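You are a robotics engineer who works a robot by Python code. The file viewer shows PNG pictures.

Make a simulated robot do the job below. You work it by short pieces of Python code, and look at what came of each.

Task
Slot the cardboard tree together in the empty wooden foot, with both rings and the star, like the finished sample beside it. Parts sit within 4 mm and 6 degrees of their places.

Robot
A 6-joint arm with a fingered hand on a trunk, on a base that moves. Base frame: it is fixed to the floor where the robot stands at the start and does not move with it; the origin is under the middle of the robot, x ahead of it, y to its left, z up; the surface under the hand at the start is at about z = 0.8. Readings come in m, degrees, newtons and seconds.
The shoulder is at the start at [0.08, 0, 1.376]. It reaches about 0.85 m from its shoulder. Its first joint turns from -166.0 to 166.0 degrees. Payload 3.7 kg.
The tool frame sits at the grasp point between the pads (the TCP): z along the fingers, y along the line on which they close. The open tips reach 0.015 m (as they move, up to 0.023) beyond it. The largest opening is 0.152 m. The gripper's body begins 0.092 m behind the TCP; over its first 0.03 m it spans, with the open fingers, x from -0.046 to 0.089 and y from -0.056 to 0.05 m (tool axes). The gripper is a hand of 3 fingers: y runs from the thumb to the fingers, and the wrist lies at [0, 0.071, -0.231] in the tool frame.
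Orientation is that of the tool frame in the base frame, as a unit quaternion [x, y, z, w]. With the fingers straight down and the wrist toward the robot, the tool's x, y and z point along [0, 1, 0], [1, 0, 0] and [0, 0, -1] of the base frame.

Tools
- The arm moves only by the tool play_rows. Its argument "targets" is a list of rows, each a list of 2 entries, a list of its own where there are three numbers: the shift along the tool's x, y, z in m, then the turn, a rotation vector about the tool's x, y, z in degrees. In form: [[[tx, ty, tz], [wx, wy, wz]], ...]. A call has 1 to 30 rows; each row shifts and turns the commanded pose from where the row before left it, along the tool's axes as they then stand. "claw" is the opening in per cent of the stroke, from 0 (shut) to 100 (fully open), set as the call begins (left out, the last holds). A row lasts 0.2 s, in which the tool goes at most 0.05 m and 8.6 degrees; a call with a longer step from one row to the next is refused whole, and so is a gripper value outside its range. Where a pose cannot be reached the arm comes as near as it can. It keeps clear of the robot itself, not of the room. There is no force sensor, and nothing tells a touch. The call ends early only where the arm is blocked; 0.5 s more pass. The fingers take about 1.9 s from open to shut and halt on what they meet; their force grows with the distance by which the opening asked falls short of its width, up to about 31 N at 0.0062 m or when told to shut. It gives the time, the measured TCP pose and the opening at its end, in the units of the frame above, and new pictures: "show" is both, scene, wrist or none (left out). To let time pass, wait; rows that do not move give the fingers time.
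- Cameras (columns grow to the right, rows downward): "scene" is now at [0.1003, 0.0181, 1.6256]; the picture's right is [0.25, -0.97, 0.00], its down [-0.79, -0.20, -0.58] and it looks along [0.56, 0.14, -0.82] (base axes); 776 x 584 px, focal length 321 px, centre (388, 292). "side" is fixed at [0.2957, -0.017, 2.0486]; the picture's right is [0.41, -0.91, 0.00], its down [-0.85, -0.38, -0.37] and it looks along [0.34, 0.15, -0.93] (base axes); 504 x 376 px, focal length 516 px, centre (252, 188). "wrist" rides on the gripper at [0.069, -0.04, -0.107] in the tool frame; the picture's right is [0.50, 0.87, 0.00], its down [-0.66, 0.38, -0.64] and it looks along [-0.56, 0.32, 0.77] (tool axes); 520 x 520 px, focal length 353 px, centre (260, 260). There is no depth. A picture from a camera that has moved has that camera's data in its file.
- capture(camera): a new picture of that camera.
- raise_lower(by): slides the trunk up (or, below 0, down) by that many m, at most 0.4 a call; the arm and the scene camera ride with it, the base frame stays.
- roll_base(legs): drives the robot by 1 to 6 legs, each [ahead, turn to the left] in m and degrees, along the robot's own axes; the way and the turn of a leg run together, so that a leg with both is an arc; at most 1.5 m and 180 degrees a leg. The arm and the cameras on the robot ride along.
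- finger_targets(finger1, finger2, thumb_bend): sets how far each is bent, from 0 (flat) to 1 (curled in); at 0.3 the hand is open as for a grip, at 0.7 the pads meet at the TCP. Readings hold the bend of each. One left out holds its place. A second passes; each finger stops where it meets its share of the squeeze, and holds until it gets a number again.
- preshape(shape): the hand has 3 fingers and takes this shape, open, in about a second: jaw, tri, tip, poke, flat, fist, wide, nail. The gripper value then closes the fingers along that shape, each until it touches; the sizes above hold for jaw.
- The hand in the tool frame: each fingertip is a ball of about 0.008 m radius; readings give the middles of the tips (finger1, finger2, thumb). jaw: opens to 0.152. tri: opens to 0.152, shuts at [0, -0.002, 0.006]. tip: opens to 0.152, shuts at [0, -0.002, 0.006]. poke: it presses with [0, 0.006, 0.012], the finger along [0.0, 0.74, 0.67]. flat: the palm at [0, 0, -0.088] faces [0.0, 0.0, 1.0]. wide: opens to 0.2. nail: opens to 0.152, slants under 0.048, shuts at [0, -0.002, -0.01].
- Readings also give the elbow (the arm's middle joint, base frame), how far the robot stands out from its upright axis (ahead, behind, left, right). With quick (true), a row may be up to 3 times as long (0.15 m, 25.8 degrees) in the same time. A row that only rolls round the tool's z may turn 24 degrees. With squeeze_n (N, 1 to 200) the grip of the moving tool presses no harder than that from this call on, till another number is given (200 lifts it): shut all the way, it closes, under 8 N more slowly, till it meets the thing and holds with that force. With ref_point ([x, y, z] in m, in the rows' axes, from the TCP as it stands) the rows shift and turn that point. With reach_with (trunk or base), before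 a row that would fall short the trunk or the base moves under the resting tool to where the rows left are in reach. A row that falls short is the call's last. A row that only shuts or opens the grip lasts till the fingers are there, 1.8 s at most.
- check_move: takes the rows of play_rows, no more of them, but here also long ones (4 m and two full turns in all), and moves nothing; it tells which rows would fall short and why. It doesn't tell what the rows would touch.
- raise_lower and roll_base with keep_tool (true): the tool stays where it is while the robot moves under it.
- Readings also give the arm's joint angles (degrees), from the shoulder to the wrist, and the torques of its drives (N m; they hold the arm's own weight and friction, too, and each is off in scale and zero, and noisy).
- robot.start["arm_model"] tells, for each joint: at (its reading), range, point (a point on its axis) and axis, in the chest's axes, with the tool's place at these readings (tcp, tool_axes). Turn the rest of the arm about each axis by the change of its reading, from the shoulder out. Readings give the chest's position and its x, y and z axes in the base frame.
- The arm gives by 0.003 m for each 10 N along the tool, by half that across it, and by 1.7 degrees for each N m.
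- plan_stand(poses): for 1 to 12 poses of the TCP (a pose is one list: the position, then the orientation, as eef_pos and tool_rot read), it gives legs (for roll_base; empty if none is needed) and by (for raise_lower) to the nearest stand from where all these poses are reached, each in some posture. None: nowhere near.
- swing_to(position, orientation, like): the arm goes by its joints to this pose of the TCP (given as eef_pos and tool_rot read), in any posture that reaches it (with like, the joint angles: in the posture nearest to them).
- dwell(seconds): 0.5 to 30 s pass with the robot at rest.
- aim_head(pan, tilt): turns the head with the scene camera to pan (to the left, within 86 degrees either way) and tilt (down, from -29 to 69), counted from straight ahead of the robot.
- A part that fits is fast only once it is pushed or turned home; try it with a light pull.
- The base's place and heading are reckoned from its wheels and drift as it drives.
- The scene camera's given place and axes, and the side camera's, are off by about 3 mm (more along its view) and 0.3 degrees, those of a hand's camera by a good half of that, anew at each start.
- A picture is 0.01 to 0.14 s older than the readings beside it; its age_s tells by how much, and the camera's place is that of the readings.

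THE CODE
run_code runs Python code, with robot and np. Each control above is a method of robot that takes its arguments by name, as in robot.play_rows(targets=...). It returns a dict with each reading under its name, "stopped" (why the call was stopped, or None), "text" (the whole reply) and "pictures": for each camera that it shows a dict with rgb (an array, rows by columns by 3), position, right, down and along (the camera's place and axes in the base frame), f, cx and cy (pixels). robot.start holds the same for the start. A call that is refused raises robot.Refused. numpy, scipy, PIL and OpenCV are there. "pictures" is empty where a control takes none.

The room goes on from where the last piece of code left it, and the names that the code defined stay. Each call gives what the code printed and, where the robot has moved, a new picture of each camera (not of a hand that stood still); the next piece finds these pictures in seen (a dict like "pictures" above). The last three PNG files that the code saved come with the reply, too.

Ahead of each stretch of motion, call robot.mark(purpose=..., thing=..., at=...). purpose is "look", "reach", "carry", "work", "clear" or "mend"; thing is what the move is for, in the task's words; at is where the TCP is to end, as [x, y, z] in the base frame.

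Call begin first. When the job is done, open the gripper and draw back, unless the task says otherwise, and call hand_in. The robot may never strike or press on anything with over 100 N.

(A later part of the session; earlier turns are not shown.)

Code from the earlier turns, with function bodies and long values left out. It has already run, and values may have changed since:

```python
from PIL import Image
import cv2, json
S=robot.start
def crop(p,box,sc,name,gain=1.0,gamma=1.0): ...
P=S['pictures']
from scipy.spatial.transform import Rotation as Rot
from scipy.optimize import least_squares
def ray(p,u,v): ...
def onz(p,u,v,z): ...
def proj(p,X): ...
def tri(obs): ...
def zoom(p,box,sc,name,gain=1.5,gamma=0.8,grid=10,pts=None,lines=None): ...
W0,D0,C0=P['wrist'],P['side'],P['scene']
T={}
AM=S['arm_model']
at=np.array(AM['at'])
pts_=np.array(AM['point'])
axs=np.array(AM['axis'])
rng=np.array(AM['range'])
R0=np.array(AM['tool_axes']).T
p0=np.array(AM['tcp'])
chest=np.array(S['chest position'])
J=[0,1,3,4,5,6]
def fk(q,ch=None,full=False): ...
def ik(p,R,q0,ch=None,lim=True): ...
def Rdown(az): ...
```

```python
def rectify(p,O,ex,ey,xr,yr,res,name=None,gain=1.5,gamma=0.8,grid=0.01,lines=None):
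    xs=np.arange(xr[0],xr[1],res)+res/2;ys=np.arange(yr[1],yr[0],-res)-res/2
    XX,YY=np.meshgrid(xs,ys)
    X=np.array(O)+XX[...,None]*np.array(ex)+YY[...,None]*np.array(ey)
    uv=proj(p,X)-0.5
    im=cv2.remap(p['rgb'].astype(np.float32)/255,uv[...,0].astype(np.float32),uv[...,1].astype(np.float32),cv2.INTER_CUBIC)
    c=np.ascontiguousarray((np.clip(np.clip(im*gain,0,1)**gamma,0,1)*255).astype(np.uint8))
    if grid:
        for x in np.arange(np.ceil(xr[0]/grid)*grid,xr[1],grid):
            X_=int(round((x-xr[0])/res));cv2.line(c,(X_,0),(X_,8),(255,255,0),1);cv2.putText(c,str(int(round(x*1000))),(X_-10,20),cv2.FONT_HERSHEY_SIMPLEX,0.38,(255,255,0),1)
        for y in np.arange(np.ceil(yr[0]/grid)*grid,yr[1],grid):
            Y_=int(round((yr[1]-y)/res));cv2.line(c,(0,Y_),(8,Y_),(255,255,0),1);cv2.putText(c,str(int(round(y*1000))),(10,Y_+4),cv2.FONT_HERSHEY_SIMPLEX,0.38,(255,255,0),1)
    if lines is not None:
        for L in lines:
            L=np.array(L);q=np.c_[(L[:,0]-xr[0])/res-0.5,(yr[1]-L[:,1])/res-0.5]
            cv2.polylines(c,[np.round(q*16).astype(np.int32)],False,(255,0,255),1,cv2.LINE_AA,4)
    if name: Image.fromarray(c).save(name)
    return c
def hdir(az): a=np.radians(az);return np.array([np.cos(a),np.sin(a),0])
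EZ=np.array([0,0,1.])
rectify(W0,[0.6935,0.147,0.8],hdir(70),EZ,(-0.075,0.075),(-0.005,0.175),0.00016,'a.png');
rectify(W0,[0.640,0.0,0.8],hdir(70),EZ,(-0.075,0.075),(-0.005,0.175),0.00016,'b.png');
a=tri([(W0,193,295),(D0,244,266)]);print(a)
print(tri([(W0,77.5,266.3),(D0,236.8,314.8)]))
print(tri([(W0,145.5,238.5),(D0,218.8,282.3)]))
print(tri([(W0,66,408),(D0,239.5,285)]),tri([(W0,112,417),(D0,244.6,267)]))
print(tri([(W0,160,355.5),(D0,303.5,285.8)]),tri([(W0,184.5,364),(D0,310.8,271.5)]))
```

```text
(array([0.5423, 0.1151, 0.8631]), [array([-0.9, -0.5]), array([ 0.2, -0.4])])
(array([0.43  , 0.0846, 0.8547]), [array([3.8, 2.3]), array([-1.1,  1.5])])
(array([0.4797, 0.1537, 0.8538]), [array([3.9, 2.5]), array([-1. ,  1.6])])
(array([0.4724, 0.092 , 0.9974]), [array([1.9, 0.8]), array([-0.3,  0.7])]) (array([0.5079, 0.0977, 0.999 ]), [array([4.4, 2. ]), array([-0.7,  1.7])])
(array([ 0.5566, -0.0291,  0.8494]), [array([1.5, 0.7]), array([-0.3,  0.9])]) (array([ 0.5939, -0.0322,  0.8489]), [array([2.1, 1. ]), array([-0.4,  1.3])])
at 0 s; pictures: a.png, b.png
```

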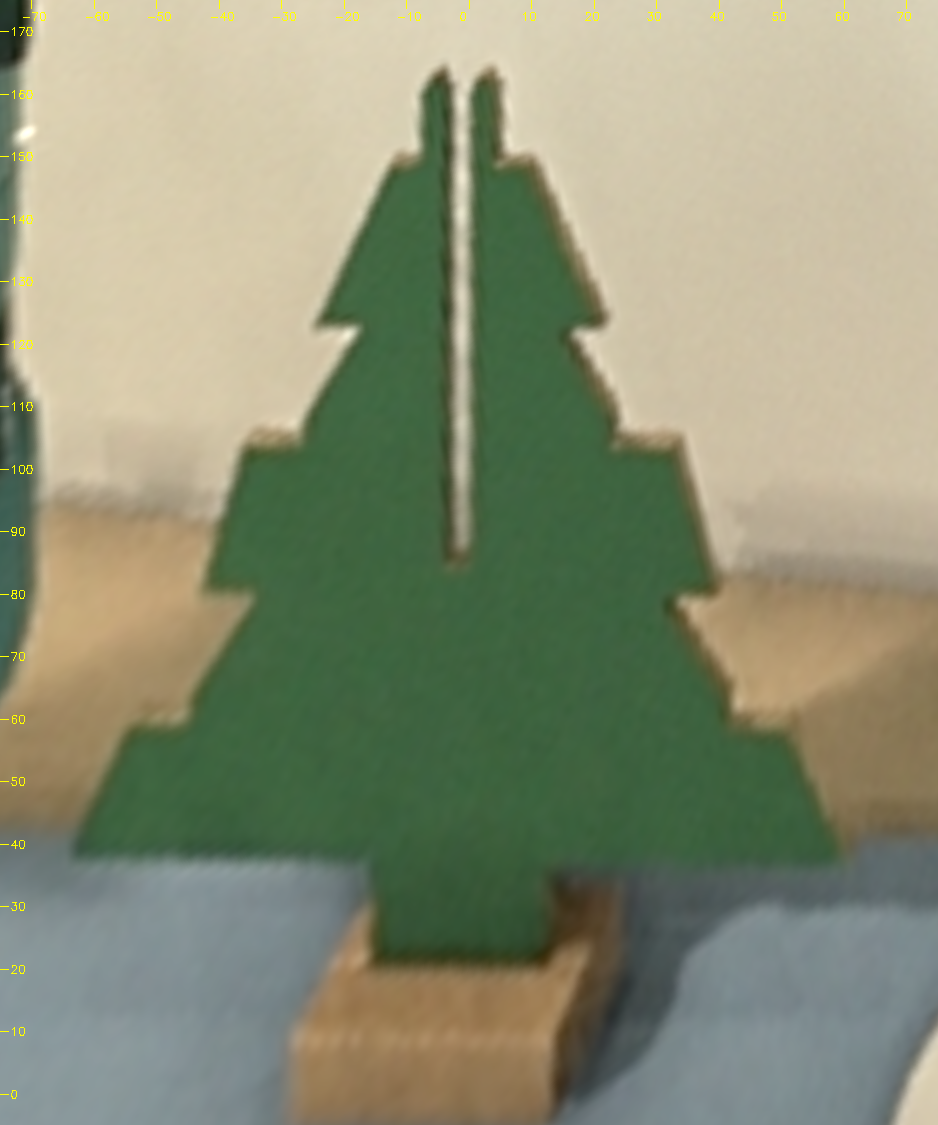

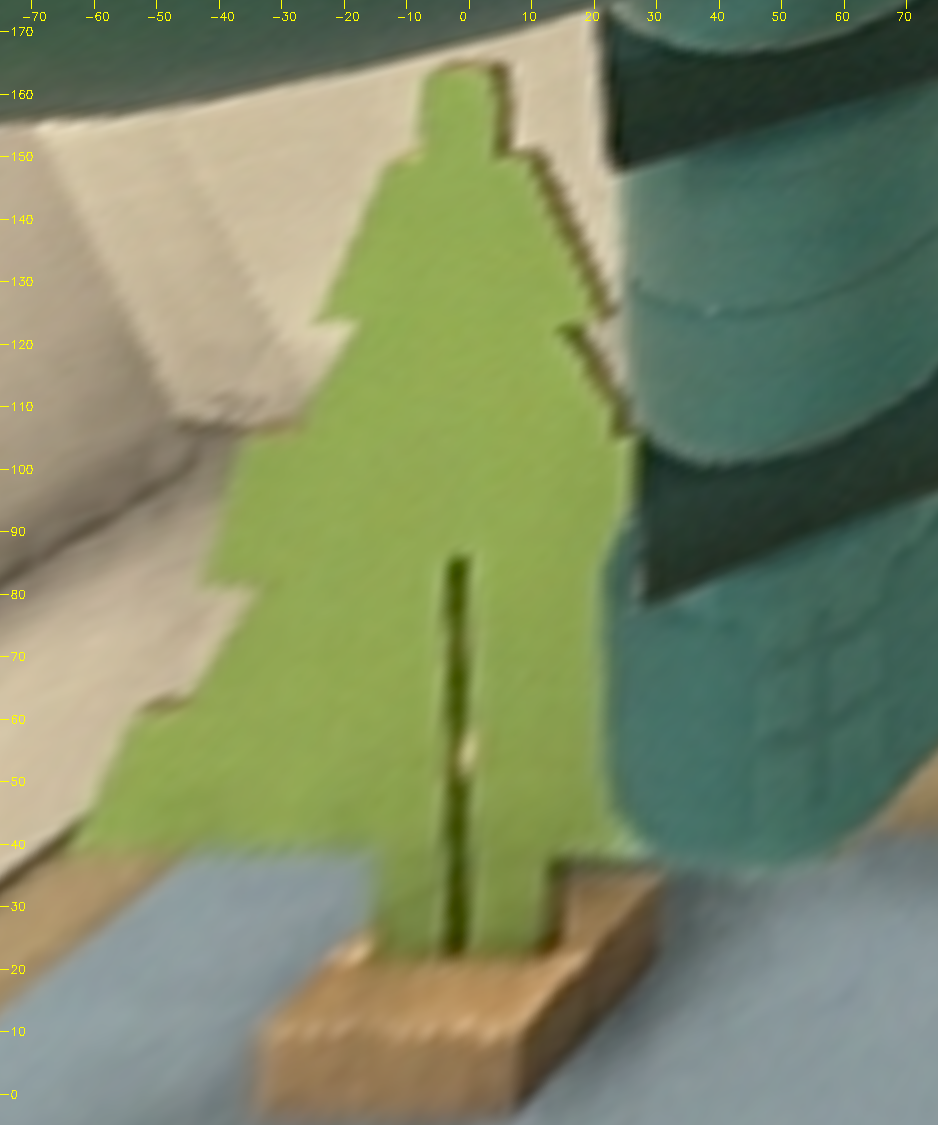

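```python
def Rtilt(az,phi):
    # tool y horizontal at azimuth az; tool z tilted by phi toward the (untilted) +x
    return Rdown(az)@Rot.from_rotvec([0,np.radians(phi),0]).as_matrix()
poses={'dark':((0.6945,0.146,0.935),Rdown(160)),
'foot160':((0.556,0.242,0.945),Rdown(160)),
'foot250':((0.556,0.242,0.945),Rdown(250)),
'foot70':((0.556,0.242,0.945),Rdown(70)),
'foot250hi':((0.556,0.242,1.13),Rdown(250)),
'foot70hi':((0.556,0.242,1.13),Rdown(70)),
'foot160hi':((0.556,0.242,1.13),Rdown(160)),
'light':((0.641,0.0,0.935),Rdown(160)),
'lightT+45':((0.648,0.02,0.90),Rtilt(160,45)),
'lightT-45':((0.634,-0.02,0.90),Rtilt(160,-45)),
'footT250+45':((0.535,0.25,0.91),Rtilt(250,45)),
'footT160+45':((0.565,0.26,0.91),Rtilt(160,45)),
'footT70-45':((0.535,0.25,0.91),Rtilt(70,-45)),
'red':((0.63,0.36,0.815),Rdown(170)),
'white':((0.715,0.257,0.815),Rdown(170)),
'star':((0.575,-0.035,0.85),Rdown(180)),
}
for dz in (0,-0.12,-0.2):
    print('dz',dz)
    for k,(p,R) in poses.items():
        sols=[]
        for q0 in [[-20,50,0,60,-30,-60,-130],[-20,50,0,60,30,-60,130],[-20,50,0,60,-40,-90,-40],[-20,30,0,90,60,-40,60],[-20,30,0,90,-60,-40,-60],[-20,30,0,90,0,20,-100]]:
            q,e=ik(np.array(p),R,q0,chest+[0,0,dz])
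            if e<1 and not any(np.abs(q-s).max()<2 for s in sols): sols.append(q)
        print(' ',k,[np.round(s[J]).astype(int).tolist() for s in sols])
```

```text
dz 0
  dark []
  foot160 [[-33, 36, 73, -31, -84, -131]]
  foot250 [[-21, 36, 74, 29, -82, 134]]
  foot70 []
  foot250hi [[-21, 51, 88, 30, -107, 149]]
  foot70hi []
  foot160hi [[-33, 51, 87, -33, -108, -146]]
  light [[-3, 37, 69, -15, -69, -157]]
  lightT+45 []
  lightT-45 []
  footT250+45 [[-41, 12, 91, -13, -47, 137]]
  footT160+45 []
  footT70-45 [[-49, 38, 48, -52, -111, -12]]
  red []
  white []
  star []
dz -0.12
  dark [[-17, 61, 47, -24, -75, -143]]
  foot160 [[-33, 44, 85, -32, -101, -141]]
  foot250 [[-21, 44, 86, 29, -100, 144]]
  foot70 []
  foot250hi []
  foot70hi []
  foot160hi []
  light [[-3, 45, 82, -14, -89, -162]]
  lightT+45 []
  lightT-45 [[19, 31, 85, 35, -69, -160]]
  footT250+45 [[-41, 18, 110, -10, -71, 132]]
  footT160+45 []
  footT70-45 []
  red []
  white []
  star []
dz -0.2
  dark [[-17, 67, 52, -23, -85, -148]]
  foot160 [[-33, 53, 87, -33, -110, -147]]
  foot250 [[-21, 52, 88, 31, -109, 150]]
  foot70 []
  foot250hi []
  foot70hi []
  foot160hi []
  light [[-3, 53, 85, -15, -99, -165]]
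  lightT+45 [[-20, 67, 28, -56, -84, -157]]
  lightT-45 [[19, 37, 93, 32, -81, -152]]
  footT250+45 [[-41, 26, 117, -9, -86, 129]]
  footT160+45 []
  footT70-45 []
  red []
  white []
  star []
at 0 s; pictures: none, as the robot has not moved
```

```python
zoom(P['side'],(0,0,504,376),2.4,'d.png',grid=20)
zoom(P['scene'],(130,130,776,584),2,'s.png',grid=20)
for nm,p,uv in [('e1',D0,(0,160)),('e2',D0,(63,258)),('e3',D0,(110,305)),('e4',D0,(178,362)),('w',W0,(0,35)),('w',W0,(15,0))]:
    print(nm,onz(p,*uv,0.8))
print(tri([(D0,389,228),(C0,513,248)]),tri([(D0,325,306),(C0,468,347)]))
```

```text
e1 [0.546  0.8331 0.8   ]
e2 [0.3877 0.5374 0.8   ]
e3 [0.3362 0.3736 0.8   ]
e4 [0.2885 0.1662 0.8   ]
w [0.313  0.2464 0.8   ]
w [0.3208 0.2766 0.8   ]
(array([ 0.6912, -0.1404,  1.0571]), [array([0.6, 0.5]), array([-0.6, -0.2])]) (array([ 0.5476, -0.0997,  0.7873]), [array([1.5, 1.2]), array([-1.5, -0.7])])
at 0 s; pictures: d.png, s.png
```

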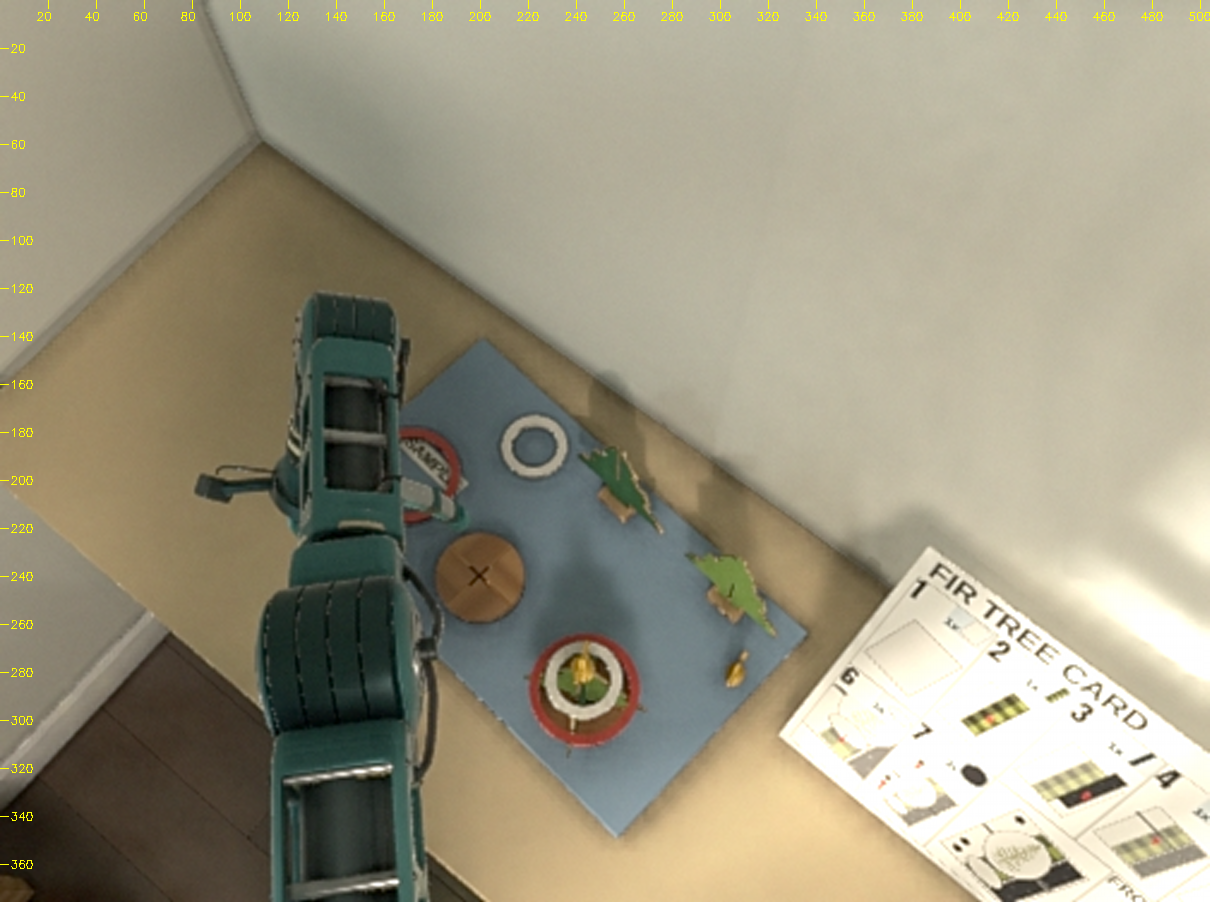

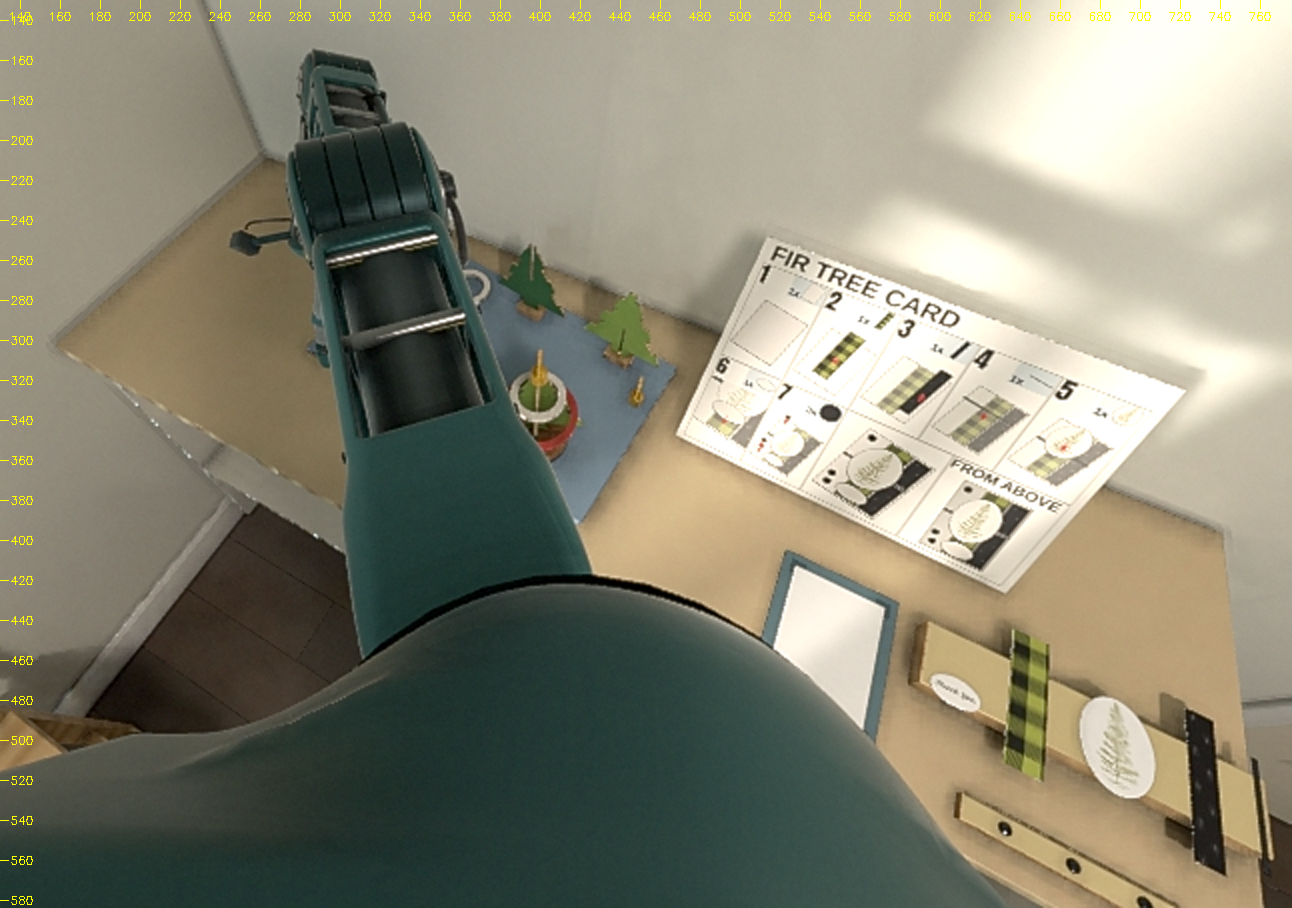

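```python
def quat(R): return Rot.from_matrix(R).as_quat().tolist()
def pose(p,R): return list(map(float,p))+quat(R)
red=onz(W0,406,105,0.812);print(red,onz(W0,391.5,238.5,0.812))
for nm,ps in {'white':[pose((0.715,0.257,0.82),Rdown(190))],
 'far':[pose((0.80,0.257,0.82),Rdown(190))],
 'far2':[pose((0.9,0.1,0.82),Rdown(170))],
 'all':[pose((0.715,0.257,0.82),Rdown(180)),pose((*red[:2],0.82),Rdown(180)),pose((0.575,-0.035,0.85),Rdown(200)),pose((0.6945,0.146,0.935),Rdown(160)),pose((0.641,0,0.935),Rdown(160)),pose((0.556,0.242,0.945),Rdown(160))]}.items():
    r=robot.plan_stand(poses=ps);print(nm,r['text'])
```

```text
[0.6242 0.3687 0.812 ] [0.7141 0.2564 0.812 ]
white legs: [[0.0, 26.6], [0.1677, 0.0], [0.0, -26.6]]
by: -0.2
far legs: [[0.0, 18.4], [0.2372, 0.0], [0.0, -18.4]]
by: -0.2
far2 legs: [[0.0, 14.0], [0.3092, 0.0], [0.0, -29.0]]
by: -0.2
all legs: [[0.0, 26.6], [0.3354, 0.0], [0.0, -26.6]]
by: 0.0
at 0 s; pictures: scene, wrist, side
```

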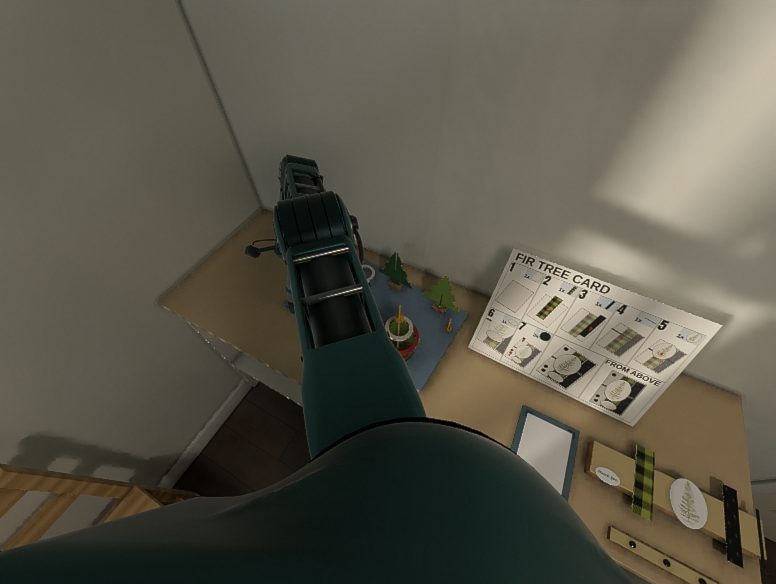

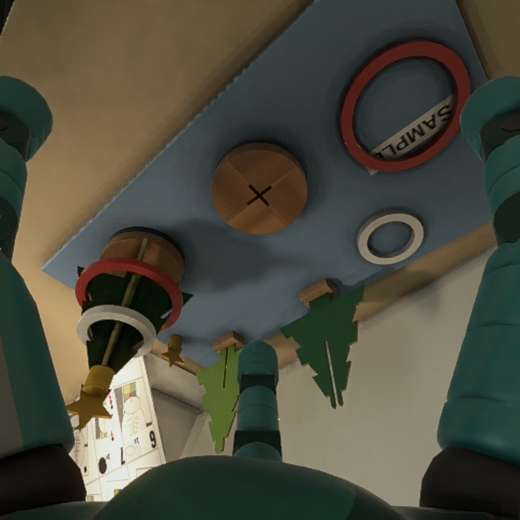

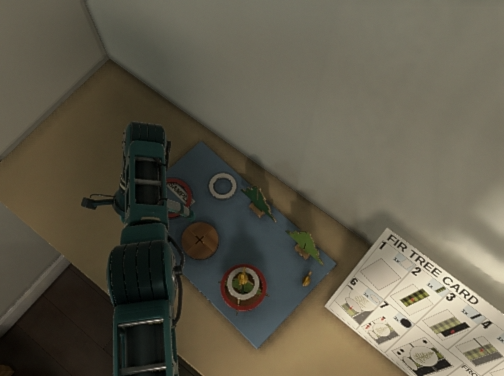

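```python
from scipy.spatial.transform import Slerp
cmd={'p':np.array([0.5083,0.3174,1.0224]),'R':Rdown(0)}
last=S
def meas(r=None):
    r=last if r is None else r
    return np.array(r['eef_pos']),Rot.from_quat(r['tool_rot']).as_matrix()
def rows_from(poses,start=None):
    p,R=(cmd['p'],cmd['R']) if start is None else start
    rows=[]
    for pn,Rn in poses:
        rows.append([(R.T@(np.array(pn)-p)).tolist(),np.degrees(Rot.from_matrix(R.T@Rn).as_rotvec()).tolist()])
        p,R=np.array(pn),Rn
    return rows
LOG=[]
def play(poses,**kw):
    global last
    rows=rows_from(poses)
    r=robot.play_rows(targets=rows,**kw)
    cmd['p'],cmd['R']=np.array(poses[-1][0],float),poses[-1][1]
    last=r;LOG.append(r);rep(r);return r
def rep(r):
    p,R=meas(r)
    print('stopped',r['stopped'],'t',r['t'],'pos',p,'err mm',np.round((p-cmd['p'])*1000,1),'rot err',np.round(np.degrees(Rot.from_matrix(R@cmd['R'].T).as_rotvec()),2),'w',r['grip_width'])
    print(' q',r['joint angles'],'chest',r['chest position'],'tips',r['fingertips'],'bend',r['bend'],'tq',r['joint torques'])
def ease(n,a=0.3):
    # trapezoid speed profile, returns n fractions ending at 1
    t=(np.arange(n)+0.5)/n
    v=np.minimum(1,np.minimum(t,1-t)/a+0.15);s=np.cumsum(v);return s/s[-1]
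def line(p1,R1,n,start=None,a=0.3):
    p,R=(cmd['p'],cmd['R']) if start is None else start
    sl=Slerp([0,1],Rot.from_matrix([R,R1]))
    return [(p+(np.array(p1)-p)*s,sl(min(s,1)).as_matrix()) for s in ease(n,a)]
SAMPLE=np.array([0.487,0.09])
def treepts(c,top=True,dz=0):
    prof=[(0.97,0.006),(0.955,0.012),(0.93,0.024),(0.915,0.036),(0.887,0.042),(0.87,0.055),(0.845,0.062)]+([(1.01,0.003),(0.998,0.02),(0.975,0.014)] if top else [])
    return np.array([[c[0]+r*np.cos(a),c[1]+r*np.sin(a),z+dz] for z,r in prof for a in np.arange(0,6.28,0.4)])
def segd(X,a,b):
    t=np.clip((X-a)@(b-a)/((b-a)@(b-a)),0,1);return np.linalg.norm(X-(a+t[:,None]*(b-a)),axis=1).min()
def armcaps(q,ch=None):
    p,R,jp=fk(q,ch,True)
    return [(jp[1],jp[3],0.06),(jp[3],jp[4],0.06),(jp[4],jp[5],0.055),(jp[5],p+R@[0,0,-0.14],0.05),(p+R@[0,0,-0.14],p+R@[0,0,-0.139],0.06),(p+R@[0.069,-0.04,-0.115],p+R@[0.03,-0.02,-0.125],0.02)]
WN=np.array([0.972,-0.235,0]);WD=0.741
def clear(q,ch=None,obs=None):
    X=treepts(SAMPLE) if obs is None else obs
    C=armcaps(q,ch)
    return min(segd(X,a,b)-r for a,b,r in C),min(WD-max(a@WN,b@WN)-r for a,b,r in C)
def simpath(poses,q0=None,ch=None,obs=None,every=1):
    q=np.array(last['joint angles'] if q0 is None else q0,float);ch=np.array(last['chest position']) if ch is None else ch
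    for i,(p,R) in enumerate(poses):
        q=q.copy();q[3]=max(q[3],20)
        q,e=ik(np.array(p),R,q,ch)
        if i%every==0 or i==len(poses)-1 or e>1: print(i,np.round(p,3),np.round(q[J]),'err %.1f'%e,'clear obs %.3f wall %.3f'%clear(q,ch,obs))
    return q
goal=np.array([0.6935,0.1455,1.07])
ss=ease(24,0.2)
path=[(cmd['p']+(goal-cmd['p'])*np.array([s,s,s**2]),Rdown(160*s)) for s in ss]
simpath(path)
print(robot.check_move(targets=rows_from(path))['text'])
```

```text
0 [0.511 0.315 1.022] [ -32.   76.    5.   21. -115.   33.] err 0.9 clear obs 0.203 wall 0.197
1 [0.515 0.311 1.022] [ -32.   77.    3.   19. -115.   29.] err 3.5 clear obs 0.199 wall 0.196
2 [0.521 0.306 1.023] [ -32.   78.    2.   15. -115.   23.] err 7.1 clear obs 0.194 wall 0.195
3 [0.529 0.298 1.023] [ -32.   78.    2.   10. -115.   16.] err 12.0 clear obs 0.187 wall 0.194
4 [0.538 0.29  1.024] [ -32.   78.    2.    4. -115.    7.] err 16.0 clear obs 0.179 wall 0.192
5 [0.547 0.282 1.024] [ -31.   78.    2.   -1. -115.   -2.] err 17.5 clear obs 0.174 wall 0.189
6 [0.556 0.273 1.026] [ -31.   78.    2.   -7. -115.  -11.] err 17.4 clear obs 0.171 wall 0.187
7 [0.565 0.265 1.027] [ -31.   78.    3.  -13. -115.  -20.] err 17.0 clear obs 0.170 wall 0.185
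8 [0.574 0.257 1.028] [ -31.   77.    6.  -18. -115.  -29.] err 15.9 clear obs 0.169 wall 0.182
9 [0.583 0.248 1.03 ] [ -30.   75.   11.  -24. -115.  -38.] err 14.2 clear obs 0.169 wall 0.179
10 [0.592 0.24  1.032] [ -30.   74.   13.  -28. -113.  -47.] err 12.4 clear obs 0.162 wall 0.172
11 [0.601 0.231 1.034] [ -29.   74.   13.  -32. -110.  -55.] err 10.1 clear obs 0.155 wall 0.160
12 [0.61  0.223 1.037] [ -29.   74.   13.  -35. -106.  -63.] err 7.3 clear obs 0.152 wall 0.147
13 [0.619 0.215 1.039] [ -28.   74.   13.  -37. -102.  -70.] err 4.1 clear obs 0.153 wall 0.133
14 [0.628 0.206 1.042] [-27.  74.  13. -39. -97. -78.] err 0.6 clear obs 0.158 wall 0.120
15 [0.637 0.198 1.045] [-26.  68.  28. -40. -98. -90.] err 0.0 clear obs 0.165 wall 0.108
16 [0.646 0.19  1.049] [-25.  65.  35. -40. -96. -99.] err 0.0 clear obs 0.174 wall 0.098
17 [0.655 0.181 1.052] [ -24.   64.   40.  -39.  -92. -108.] err 0.0 clear obs 0.185 wall 0.087
18 [0.664 0.173 1.056] [ -23.   62.   44.  -37.  -89. -117.] err 0.0 clear obs 0.179 wall 0.076
19 [0.673 0.164 1.06 ] [ -21.   61.   46.  -33.  -85. -125.] err 0.0 clear obs 0.174 wall 0.065
20 [0.681 0.157 1.064] [ -20.   61.   48.  -30.  -82. -133.] err 0.0 clear obs 0.172 wall 0.056
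21 [0.687 0.151 1.067] [ -19.   61.   49.  -27.  -80. -138.] err 0.0 clear obs 0.171 wall 0.049
22 [0.691 0.148 1.069] [ -18.   61.   49.  -25.  -79. -142.] err 0.0 clear obs 0.171 wall 0.044
23 [0.694 0.146 1.07 ] [ -17.   61.   49.  -23.  -78. -145.] err 0.0 clear obs 0.171 wall 0.041
would fall short: row 2, 4, 5, 6, 7, 8, 9, 10, 11, 12, 13, 14, 15, 16, 17, 18, 19, 20, 21, 22, 23, 24 (row 2: joint 3, 5 at its end (1 is at the shoulder); short by 0.005 m and 3.0 degrees; another posture of the arm reaches the last pose; with reach_with the robot looks for a place from which the rows are in reach)
fingertips at the last pose, as now bent (base frame): [[0.629, 0.091, 1.064], [0.679, 0.229, 1.064], [0.772, 0.117, 1.064]]
at 0 s; pictures: scene, wrist, side
```

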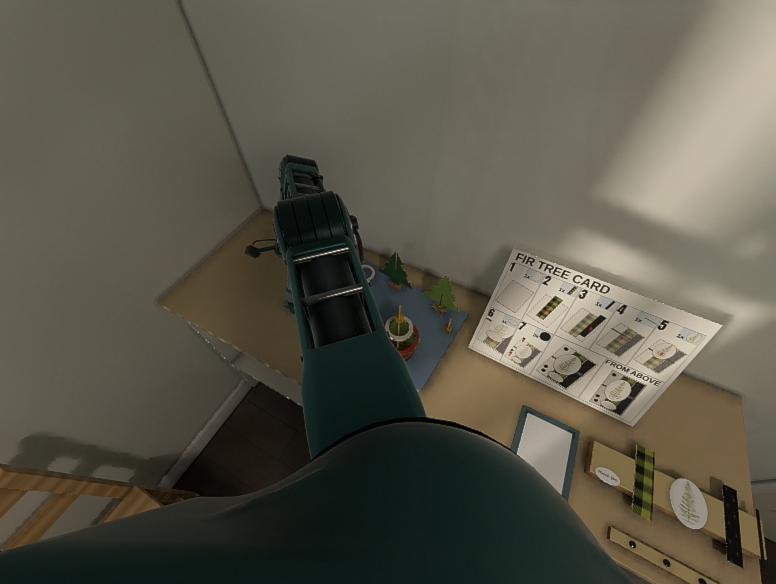

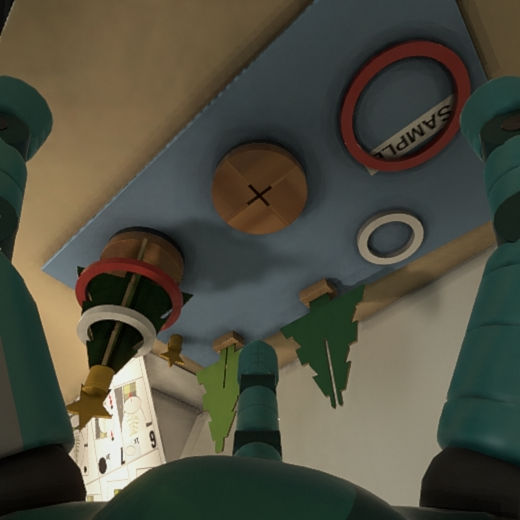

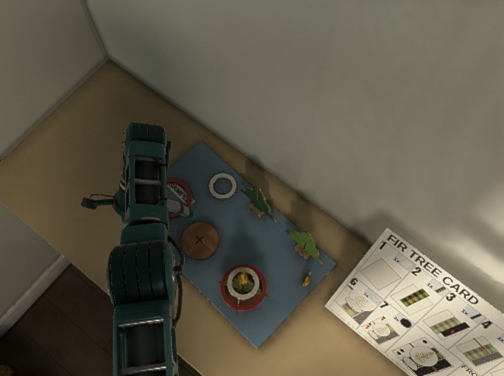

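```python
def jpath(q0,q1,n,ch=None,a=0.2,end=None):
    ch=np.array(last['chest position']) if ch is None else ch
    P_=[fk(np.array(q0)+(np.array(q1)-np.array(q0))*s,ch) for s in ease(n,a)]
    if end is not None: P_[-1]=end
    return P_
q0=np.array(last['joint angles'])
qg,e=ik(goal,Rdown(160),[-17,61,0,49,-23,-78,-145])
path=jpath(q0,qg,26,end=(goal,Rdown(160)))
simpath(path,every=2)
rows=rows_from(path)
print([round(float(np.linalg.norm(r[1])),1) for r in rows])
print([round(float(np.degrees(np.arccos(-R[2,2]))),0) for p,R in path])
print(robot.check_move(targets=rows)['text'])
```

```text
0 [0.513 0.319 1.022] [ -32.   77.    3.   22. -113.   33.] err 0.0 clear obs 0.204 wall 0.196
2 [0.533 0.327 1.021] [ -32.   76.    5.   19. -111.   24.] err 0.0 clear obs 0.201 wall 0.190
4 [0.563 0.339 1.023] [ -30.   71.   18.   16. -113.   11.] err 0.0 clear obs 0.195 wall 0.179
6 [0.59  0.348 1.03 ] [ -29.   73.   14.   12. -105.   -6.] err 0.0 clear obs 0.191 wall 0.169
8 [0.611 0.352 1.038] [ -28.   72.   17.    7. -102.  -22.] err 0.0 clear obs 0.189 wall 0.159
10 [0.626 0.349 1.046] [-26.  71.  22.   3. -99. -39.] err 0.0 clear obs 0.189 wall 0.150
12 [0.636 0.339 1.052] [-25.  69.  26.  -1. -96. -55.] err 0.0 clear obs 0.172 wall 0.137
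14 [0.644 0.321 1.055] [-23.  68.  30.  -5. -92. -71.] err 0.0 clear obs 0.156 wall 0.117
16 [0.652 0.295 1.056] [-22.  66.  34.  -9. -89. -87.] err 0.0 clear obs 0.154 wall 0.098
18 [0.66  0.262 1.056] [ -21.   65.   38.  -13.  -86. -103.] err 0.0 clear obs 0.168 wall 0.080
20 [0.671 0.221 1.058] [ -19.   63.   43.  -17.  -83. -119.] err 0.0 clear obs 0.179 wall 0.063
22 [0.684 0.178 1.063] [ -18.   62.   46.  -21.  -80. -134.] err 0.0 clear obs 0.174 wall 0.050
24 [0.692 0.152 1.068] [ -17.   61.   49.  -23.  -78. -143.] err 0.0 clear obs 0.172 wall 0.043
25 [0.694 0.146 1.07 ] [ -17.   61.   49.  -23.  -78. -145.] err 0.0 clear obs 0.171 wall 0.041
[1.9, 3.5, 5.1, 6.6, 8.0, 8.0, 8.0, 8.0, 8.0, 8.0, 8.0, 8.0, 8.0, 8.0, 8.0, 8.0, 8.1, 8.1, 8.1, 8.1, 8.1, 8.2, 6.7, 5.2, 3.6, 2.0]
[1.0, 4.0, 8.0, 12.0, 17.0, 22.0, 26.0, 30.0, 33.0, 36.0, 38.0, 39.0, 39.0, 39.0, 38.0, 36.0, 34.0, 31.0, 27.0, 23.0, 18.0, 13.0, 8.0, 4.0, 2.0, 0.0]
every row is in reach
fingertips at the last pose, as now bent (base frame): [[0.629, 0.091, 1.064], [0.679, 0.229, 1.064], [0.773, 0.117, 1.064]]
at 0 s; pictures: scene, wrist, side
```

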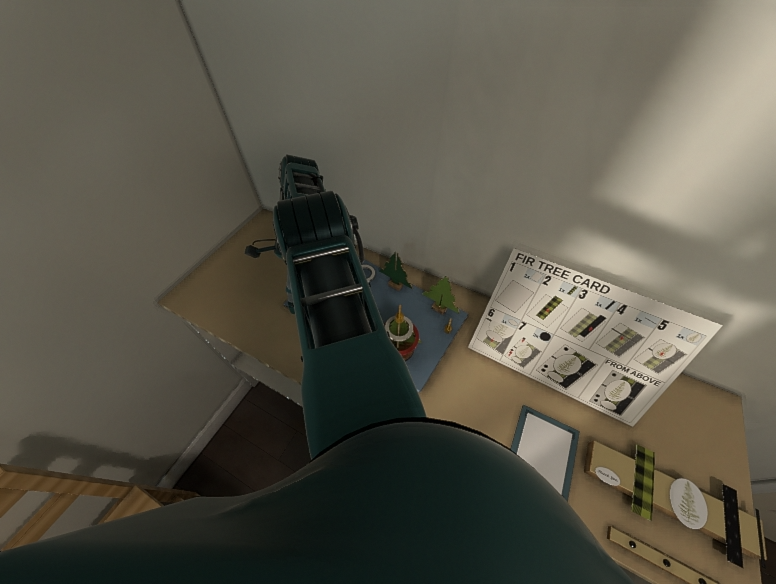

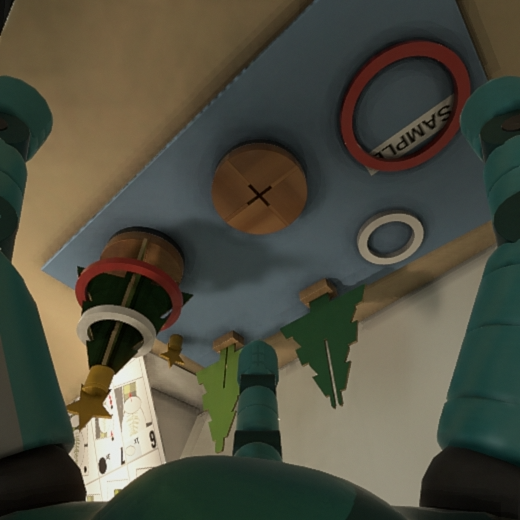

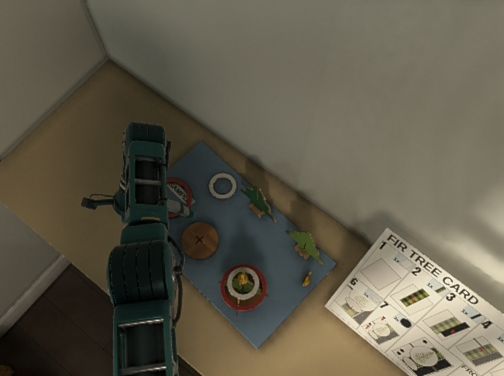

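```python
ss=ease(26,0.2)
cart=[(cmd['p']+(goal-cmd['p'])*s,Rdown(160*s)) for s in ss]
def blend(A,B,w):
    return [(pa*(1-w)+pb*w,Slerp([0,1],Rot.from_matrix([Ra,Rb]))(w).as_matrix()) for (pa,Ra),(pb,Rb) in zip(A,B)]
for w in (0.45,0.6,0.8,1.0):
    pth=blend(cart,path,w)
    txt=robot.check_move(targets=rows_from(pth))['text']
    print(w,txt[:80],max(np.linalg.norm(r[1]) for r in rows_from(pth)))
    if txt.startswith('every'): break
simpath(pth,every=5)
robot.mark(purpose='reach',thing='dark green cardboard tree half',at=[0.6935,0.1455,0.935])
r1=play(pth,claw=35,show='both')
```

```text
0.45 would fall short: row 4 (row 4: joint 5 at its end (1 is at the shoulder); short 7.6587028806615915
0.6 would fall short: row 5 (row 5: joint 5 at its end (1 is at the shoulder); short 7.782777435386735
0.8 would fall short: row 7 (row 7: joint 5 at its end (1 is at the shoulder); short 7.919951162877181
1.0 every row is in reach
fingertips at the last pose, as now bent (base frame): [[0 8.171851478658645
0 [0.513 0.319 1.022] [ -32.   77.    3.   22. -113.   33.] err 0.0 clear obs 0.204 wall 0.196
5 [0.577 0.344 1.026] [ -30.   72.   16.   14. -109.    2.] err 0.0 clear obs 0.193 wall 0.174
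10 [0.626 0.349 1.046] [-26.  71.  22.   3. -99. -39.] err 0.0 clear obs 0.189 wall 0.150
15 [0.648 0.309 1.056] [-23.  67.  32.  -7. -91. -79.] err 0.0 clear obs 0.153 wall 0.107
20 [0.671 0.221 1.058] [ -19.   63.   43.  -17.  -83. -119.] err 0.0 clear obs 0.179 wall 0.063
25 [0.694 0.146 1.07 ] [ -17.   61.   49.  -23.  -78. -145.] err 0.0 clear obs 0.171 wall 0.041
stopped None t 5.6 pos [0.6949 0.1446 1.0717] err mm [ 1.4 -0.9  1.7] rot err [-0.04  0.25 -0.2 ] w 0.0536
 q [-17.1, 61.5, 0.0, 48.6, -23.3, -77.6, -144.5] chest [-0.0007, -0.0004, 1.376] tips [[0.0295, 0.0174, 0.0068], [-0.0297, 0.0173, 0.0054], [0.0002, -0.0352, 0.0058]] bend [0.56, 0.56, 0.56] tq [-0.39, 15.23, -1.37, 3.69, -0.38, 0.7, 0.02]
at 6 s; pictures: scene, wrist, side
```

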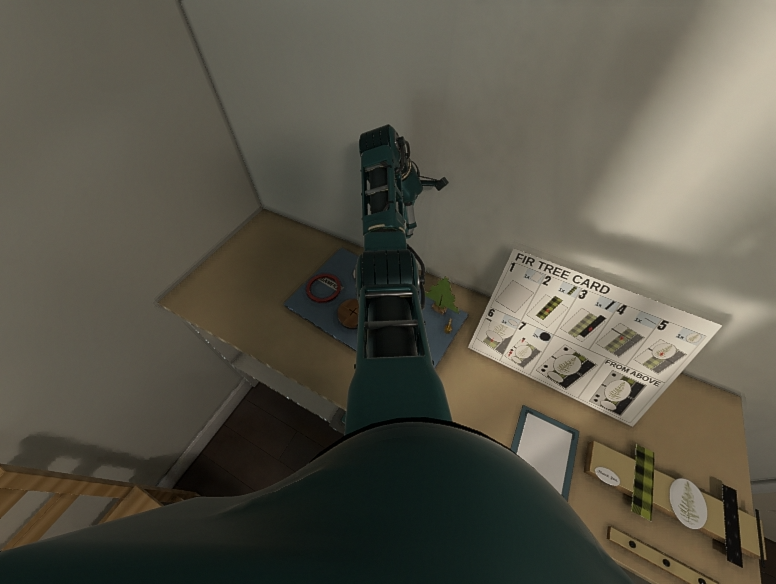

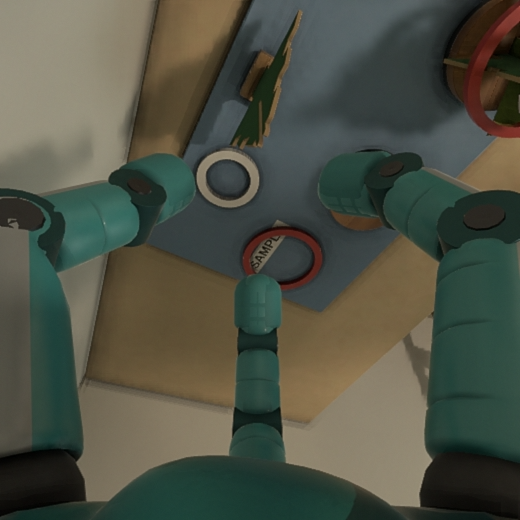

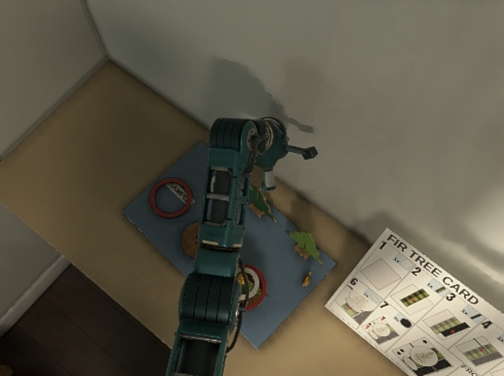

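```python
W1=r1['pictures']['wrist'];D1=r1['pictures']['side'];C1=r1['pictures']['scene']
zoom(W1,(190,0,320,215),6,'a.png')
zoom(W1,(0,100,520,520),2.4,'b.png',grid=20)
zoom(D1,(190,100,340,260),7,'c.png',gain=2.2)
print({k:v for k,v in W1.items() if k!='rgb'})
p,R=meas(r1);print(R.T@(W1['position']-p),R.T@W1['right'],R.T@W1['down'],R.T@W1['along'])
p,R=meas(S);print(R.T@(W0['position']-p),R.T@W0['right'],R.T@W0['down'],R.T@W0['along'])
```

```text
Traceback (most recent call last):
  File "code13", line 2, in <module>
    W1=r1['pictures']['wrist'];D1=r1['pictures']['side'];C1=r1['pictures']['scene']
                                  ~~~~~~~~~~~~~~^^^^^^^^
KeyError: 'side'
at 6 s; pictures: none, as the robot has not moved
```

```python
W1=r1['pictures']['wrist'];D1=seen['side'];C1=r1['pictures']['scene']
zoom(W1,(190,0,320,215),6,'a.png')
zoom(W1,(0,100,520,520),2.4,'b.png',grid=20)
zoom(D1,(190,100,340,260),7,'c.png',gain=2.2)
print({k:v for k,v in W1.items() if k!='rgb'})
p,R=meas(r1);print(R.T@(W1['position']-p),R.T@W1['right'],R.T@W1['down'],R.T@W1['along'])
p,R=meas(S);print(R.T@(W0['position']-p),R.T@W0['right'],R.T@W0['down'],R.T@W0['along'])
print({k:v for k,v in seen['wrist'].items() if k!='rgb'})
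```

```text
{'position': array([0.7095, 0.0681, 1.1774]), 'right': array([-0.9848, -0.1738,  0.0022]), 'down': array([-0.1313,  0.7525,  0.6454]), 'along': array([-0.1138,  0.6353, -0.7638]), 'f': 353.0, 'cx': 260.0, 'cy': 260.0, 'age_s': 0.018}
[ 0.067  -0.0397 -0.1057] [0.5032 0.8642 0.0023] [-0.6595  0.3856 -0.6453] [-0.5585  0.3232  0.7639]
[ 0.0694 -0.0388 -0.1068] [ 0.4993  0.8664 -0.0016] [-0.6642  0.3816 -0.6428] [-0.5563  0.322   0.7661]
{'position': array([0.7095, 0.0681, 1.1774]), 'right': array([-0.9848, -0.1738,  0.0022]), 'down': array([-0.1313,  0.7525,  0.6454]), 'along': array([-0.1138,  0.6353, -0.7638]), 'f': 353.0, 'cx': 260.0, 'cy': 260.0, 'age_s': 0.018}
at 6 s; pictures: a.png, b.png, c.png
```

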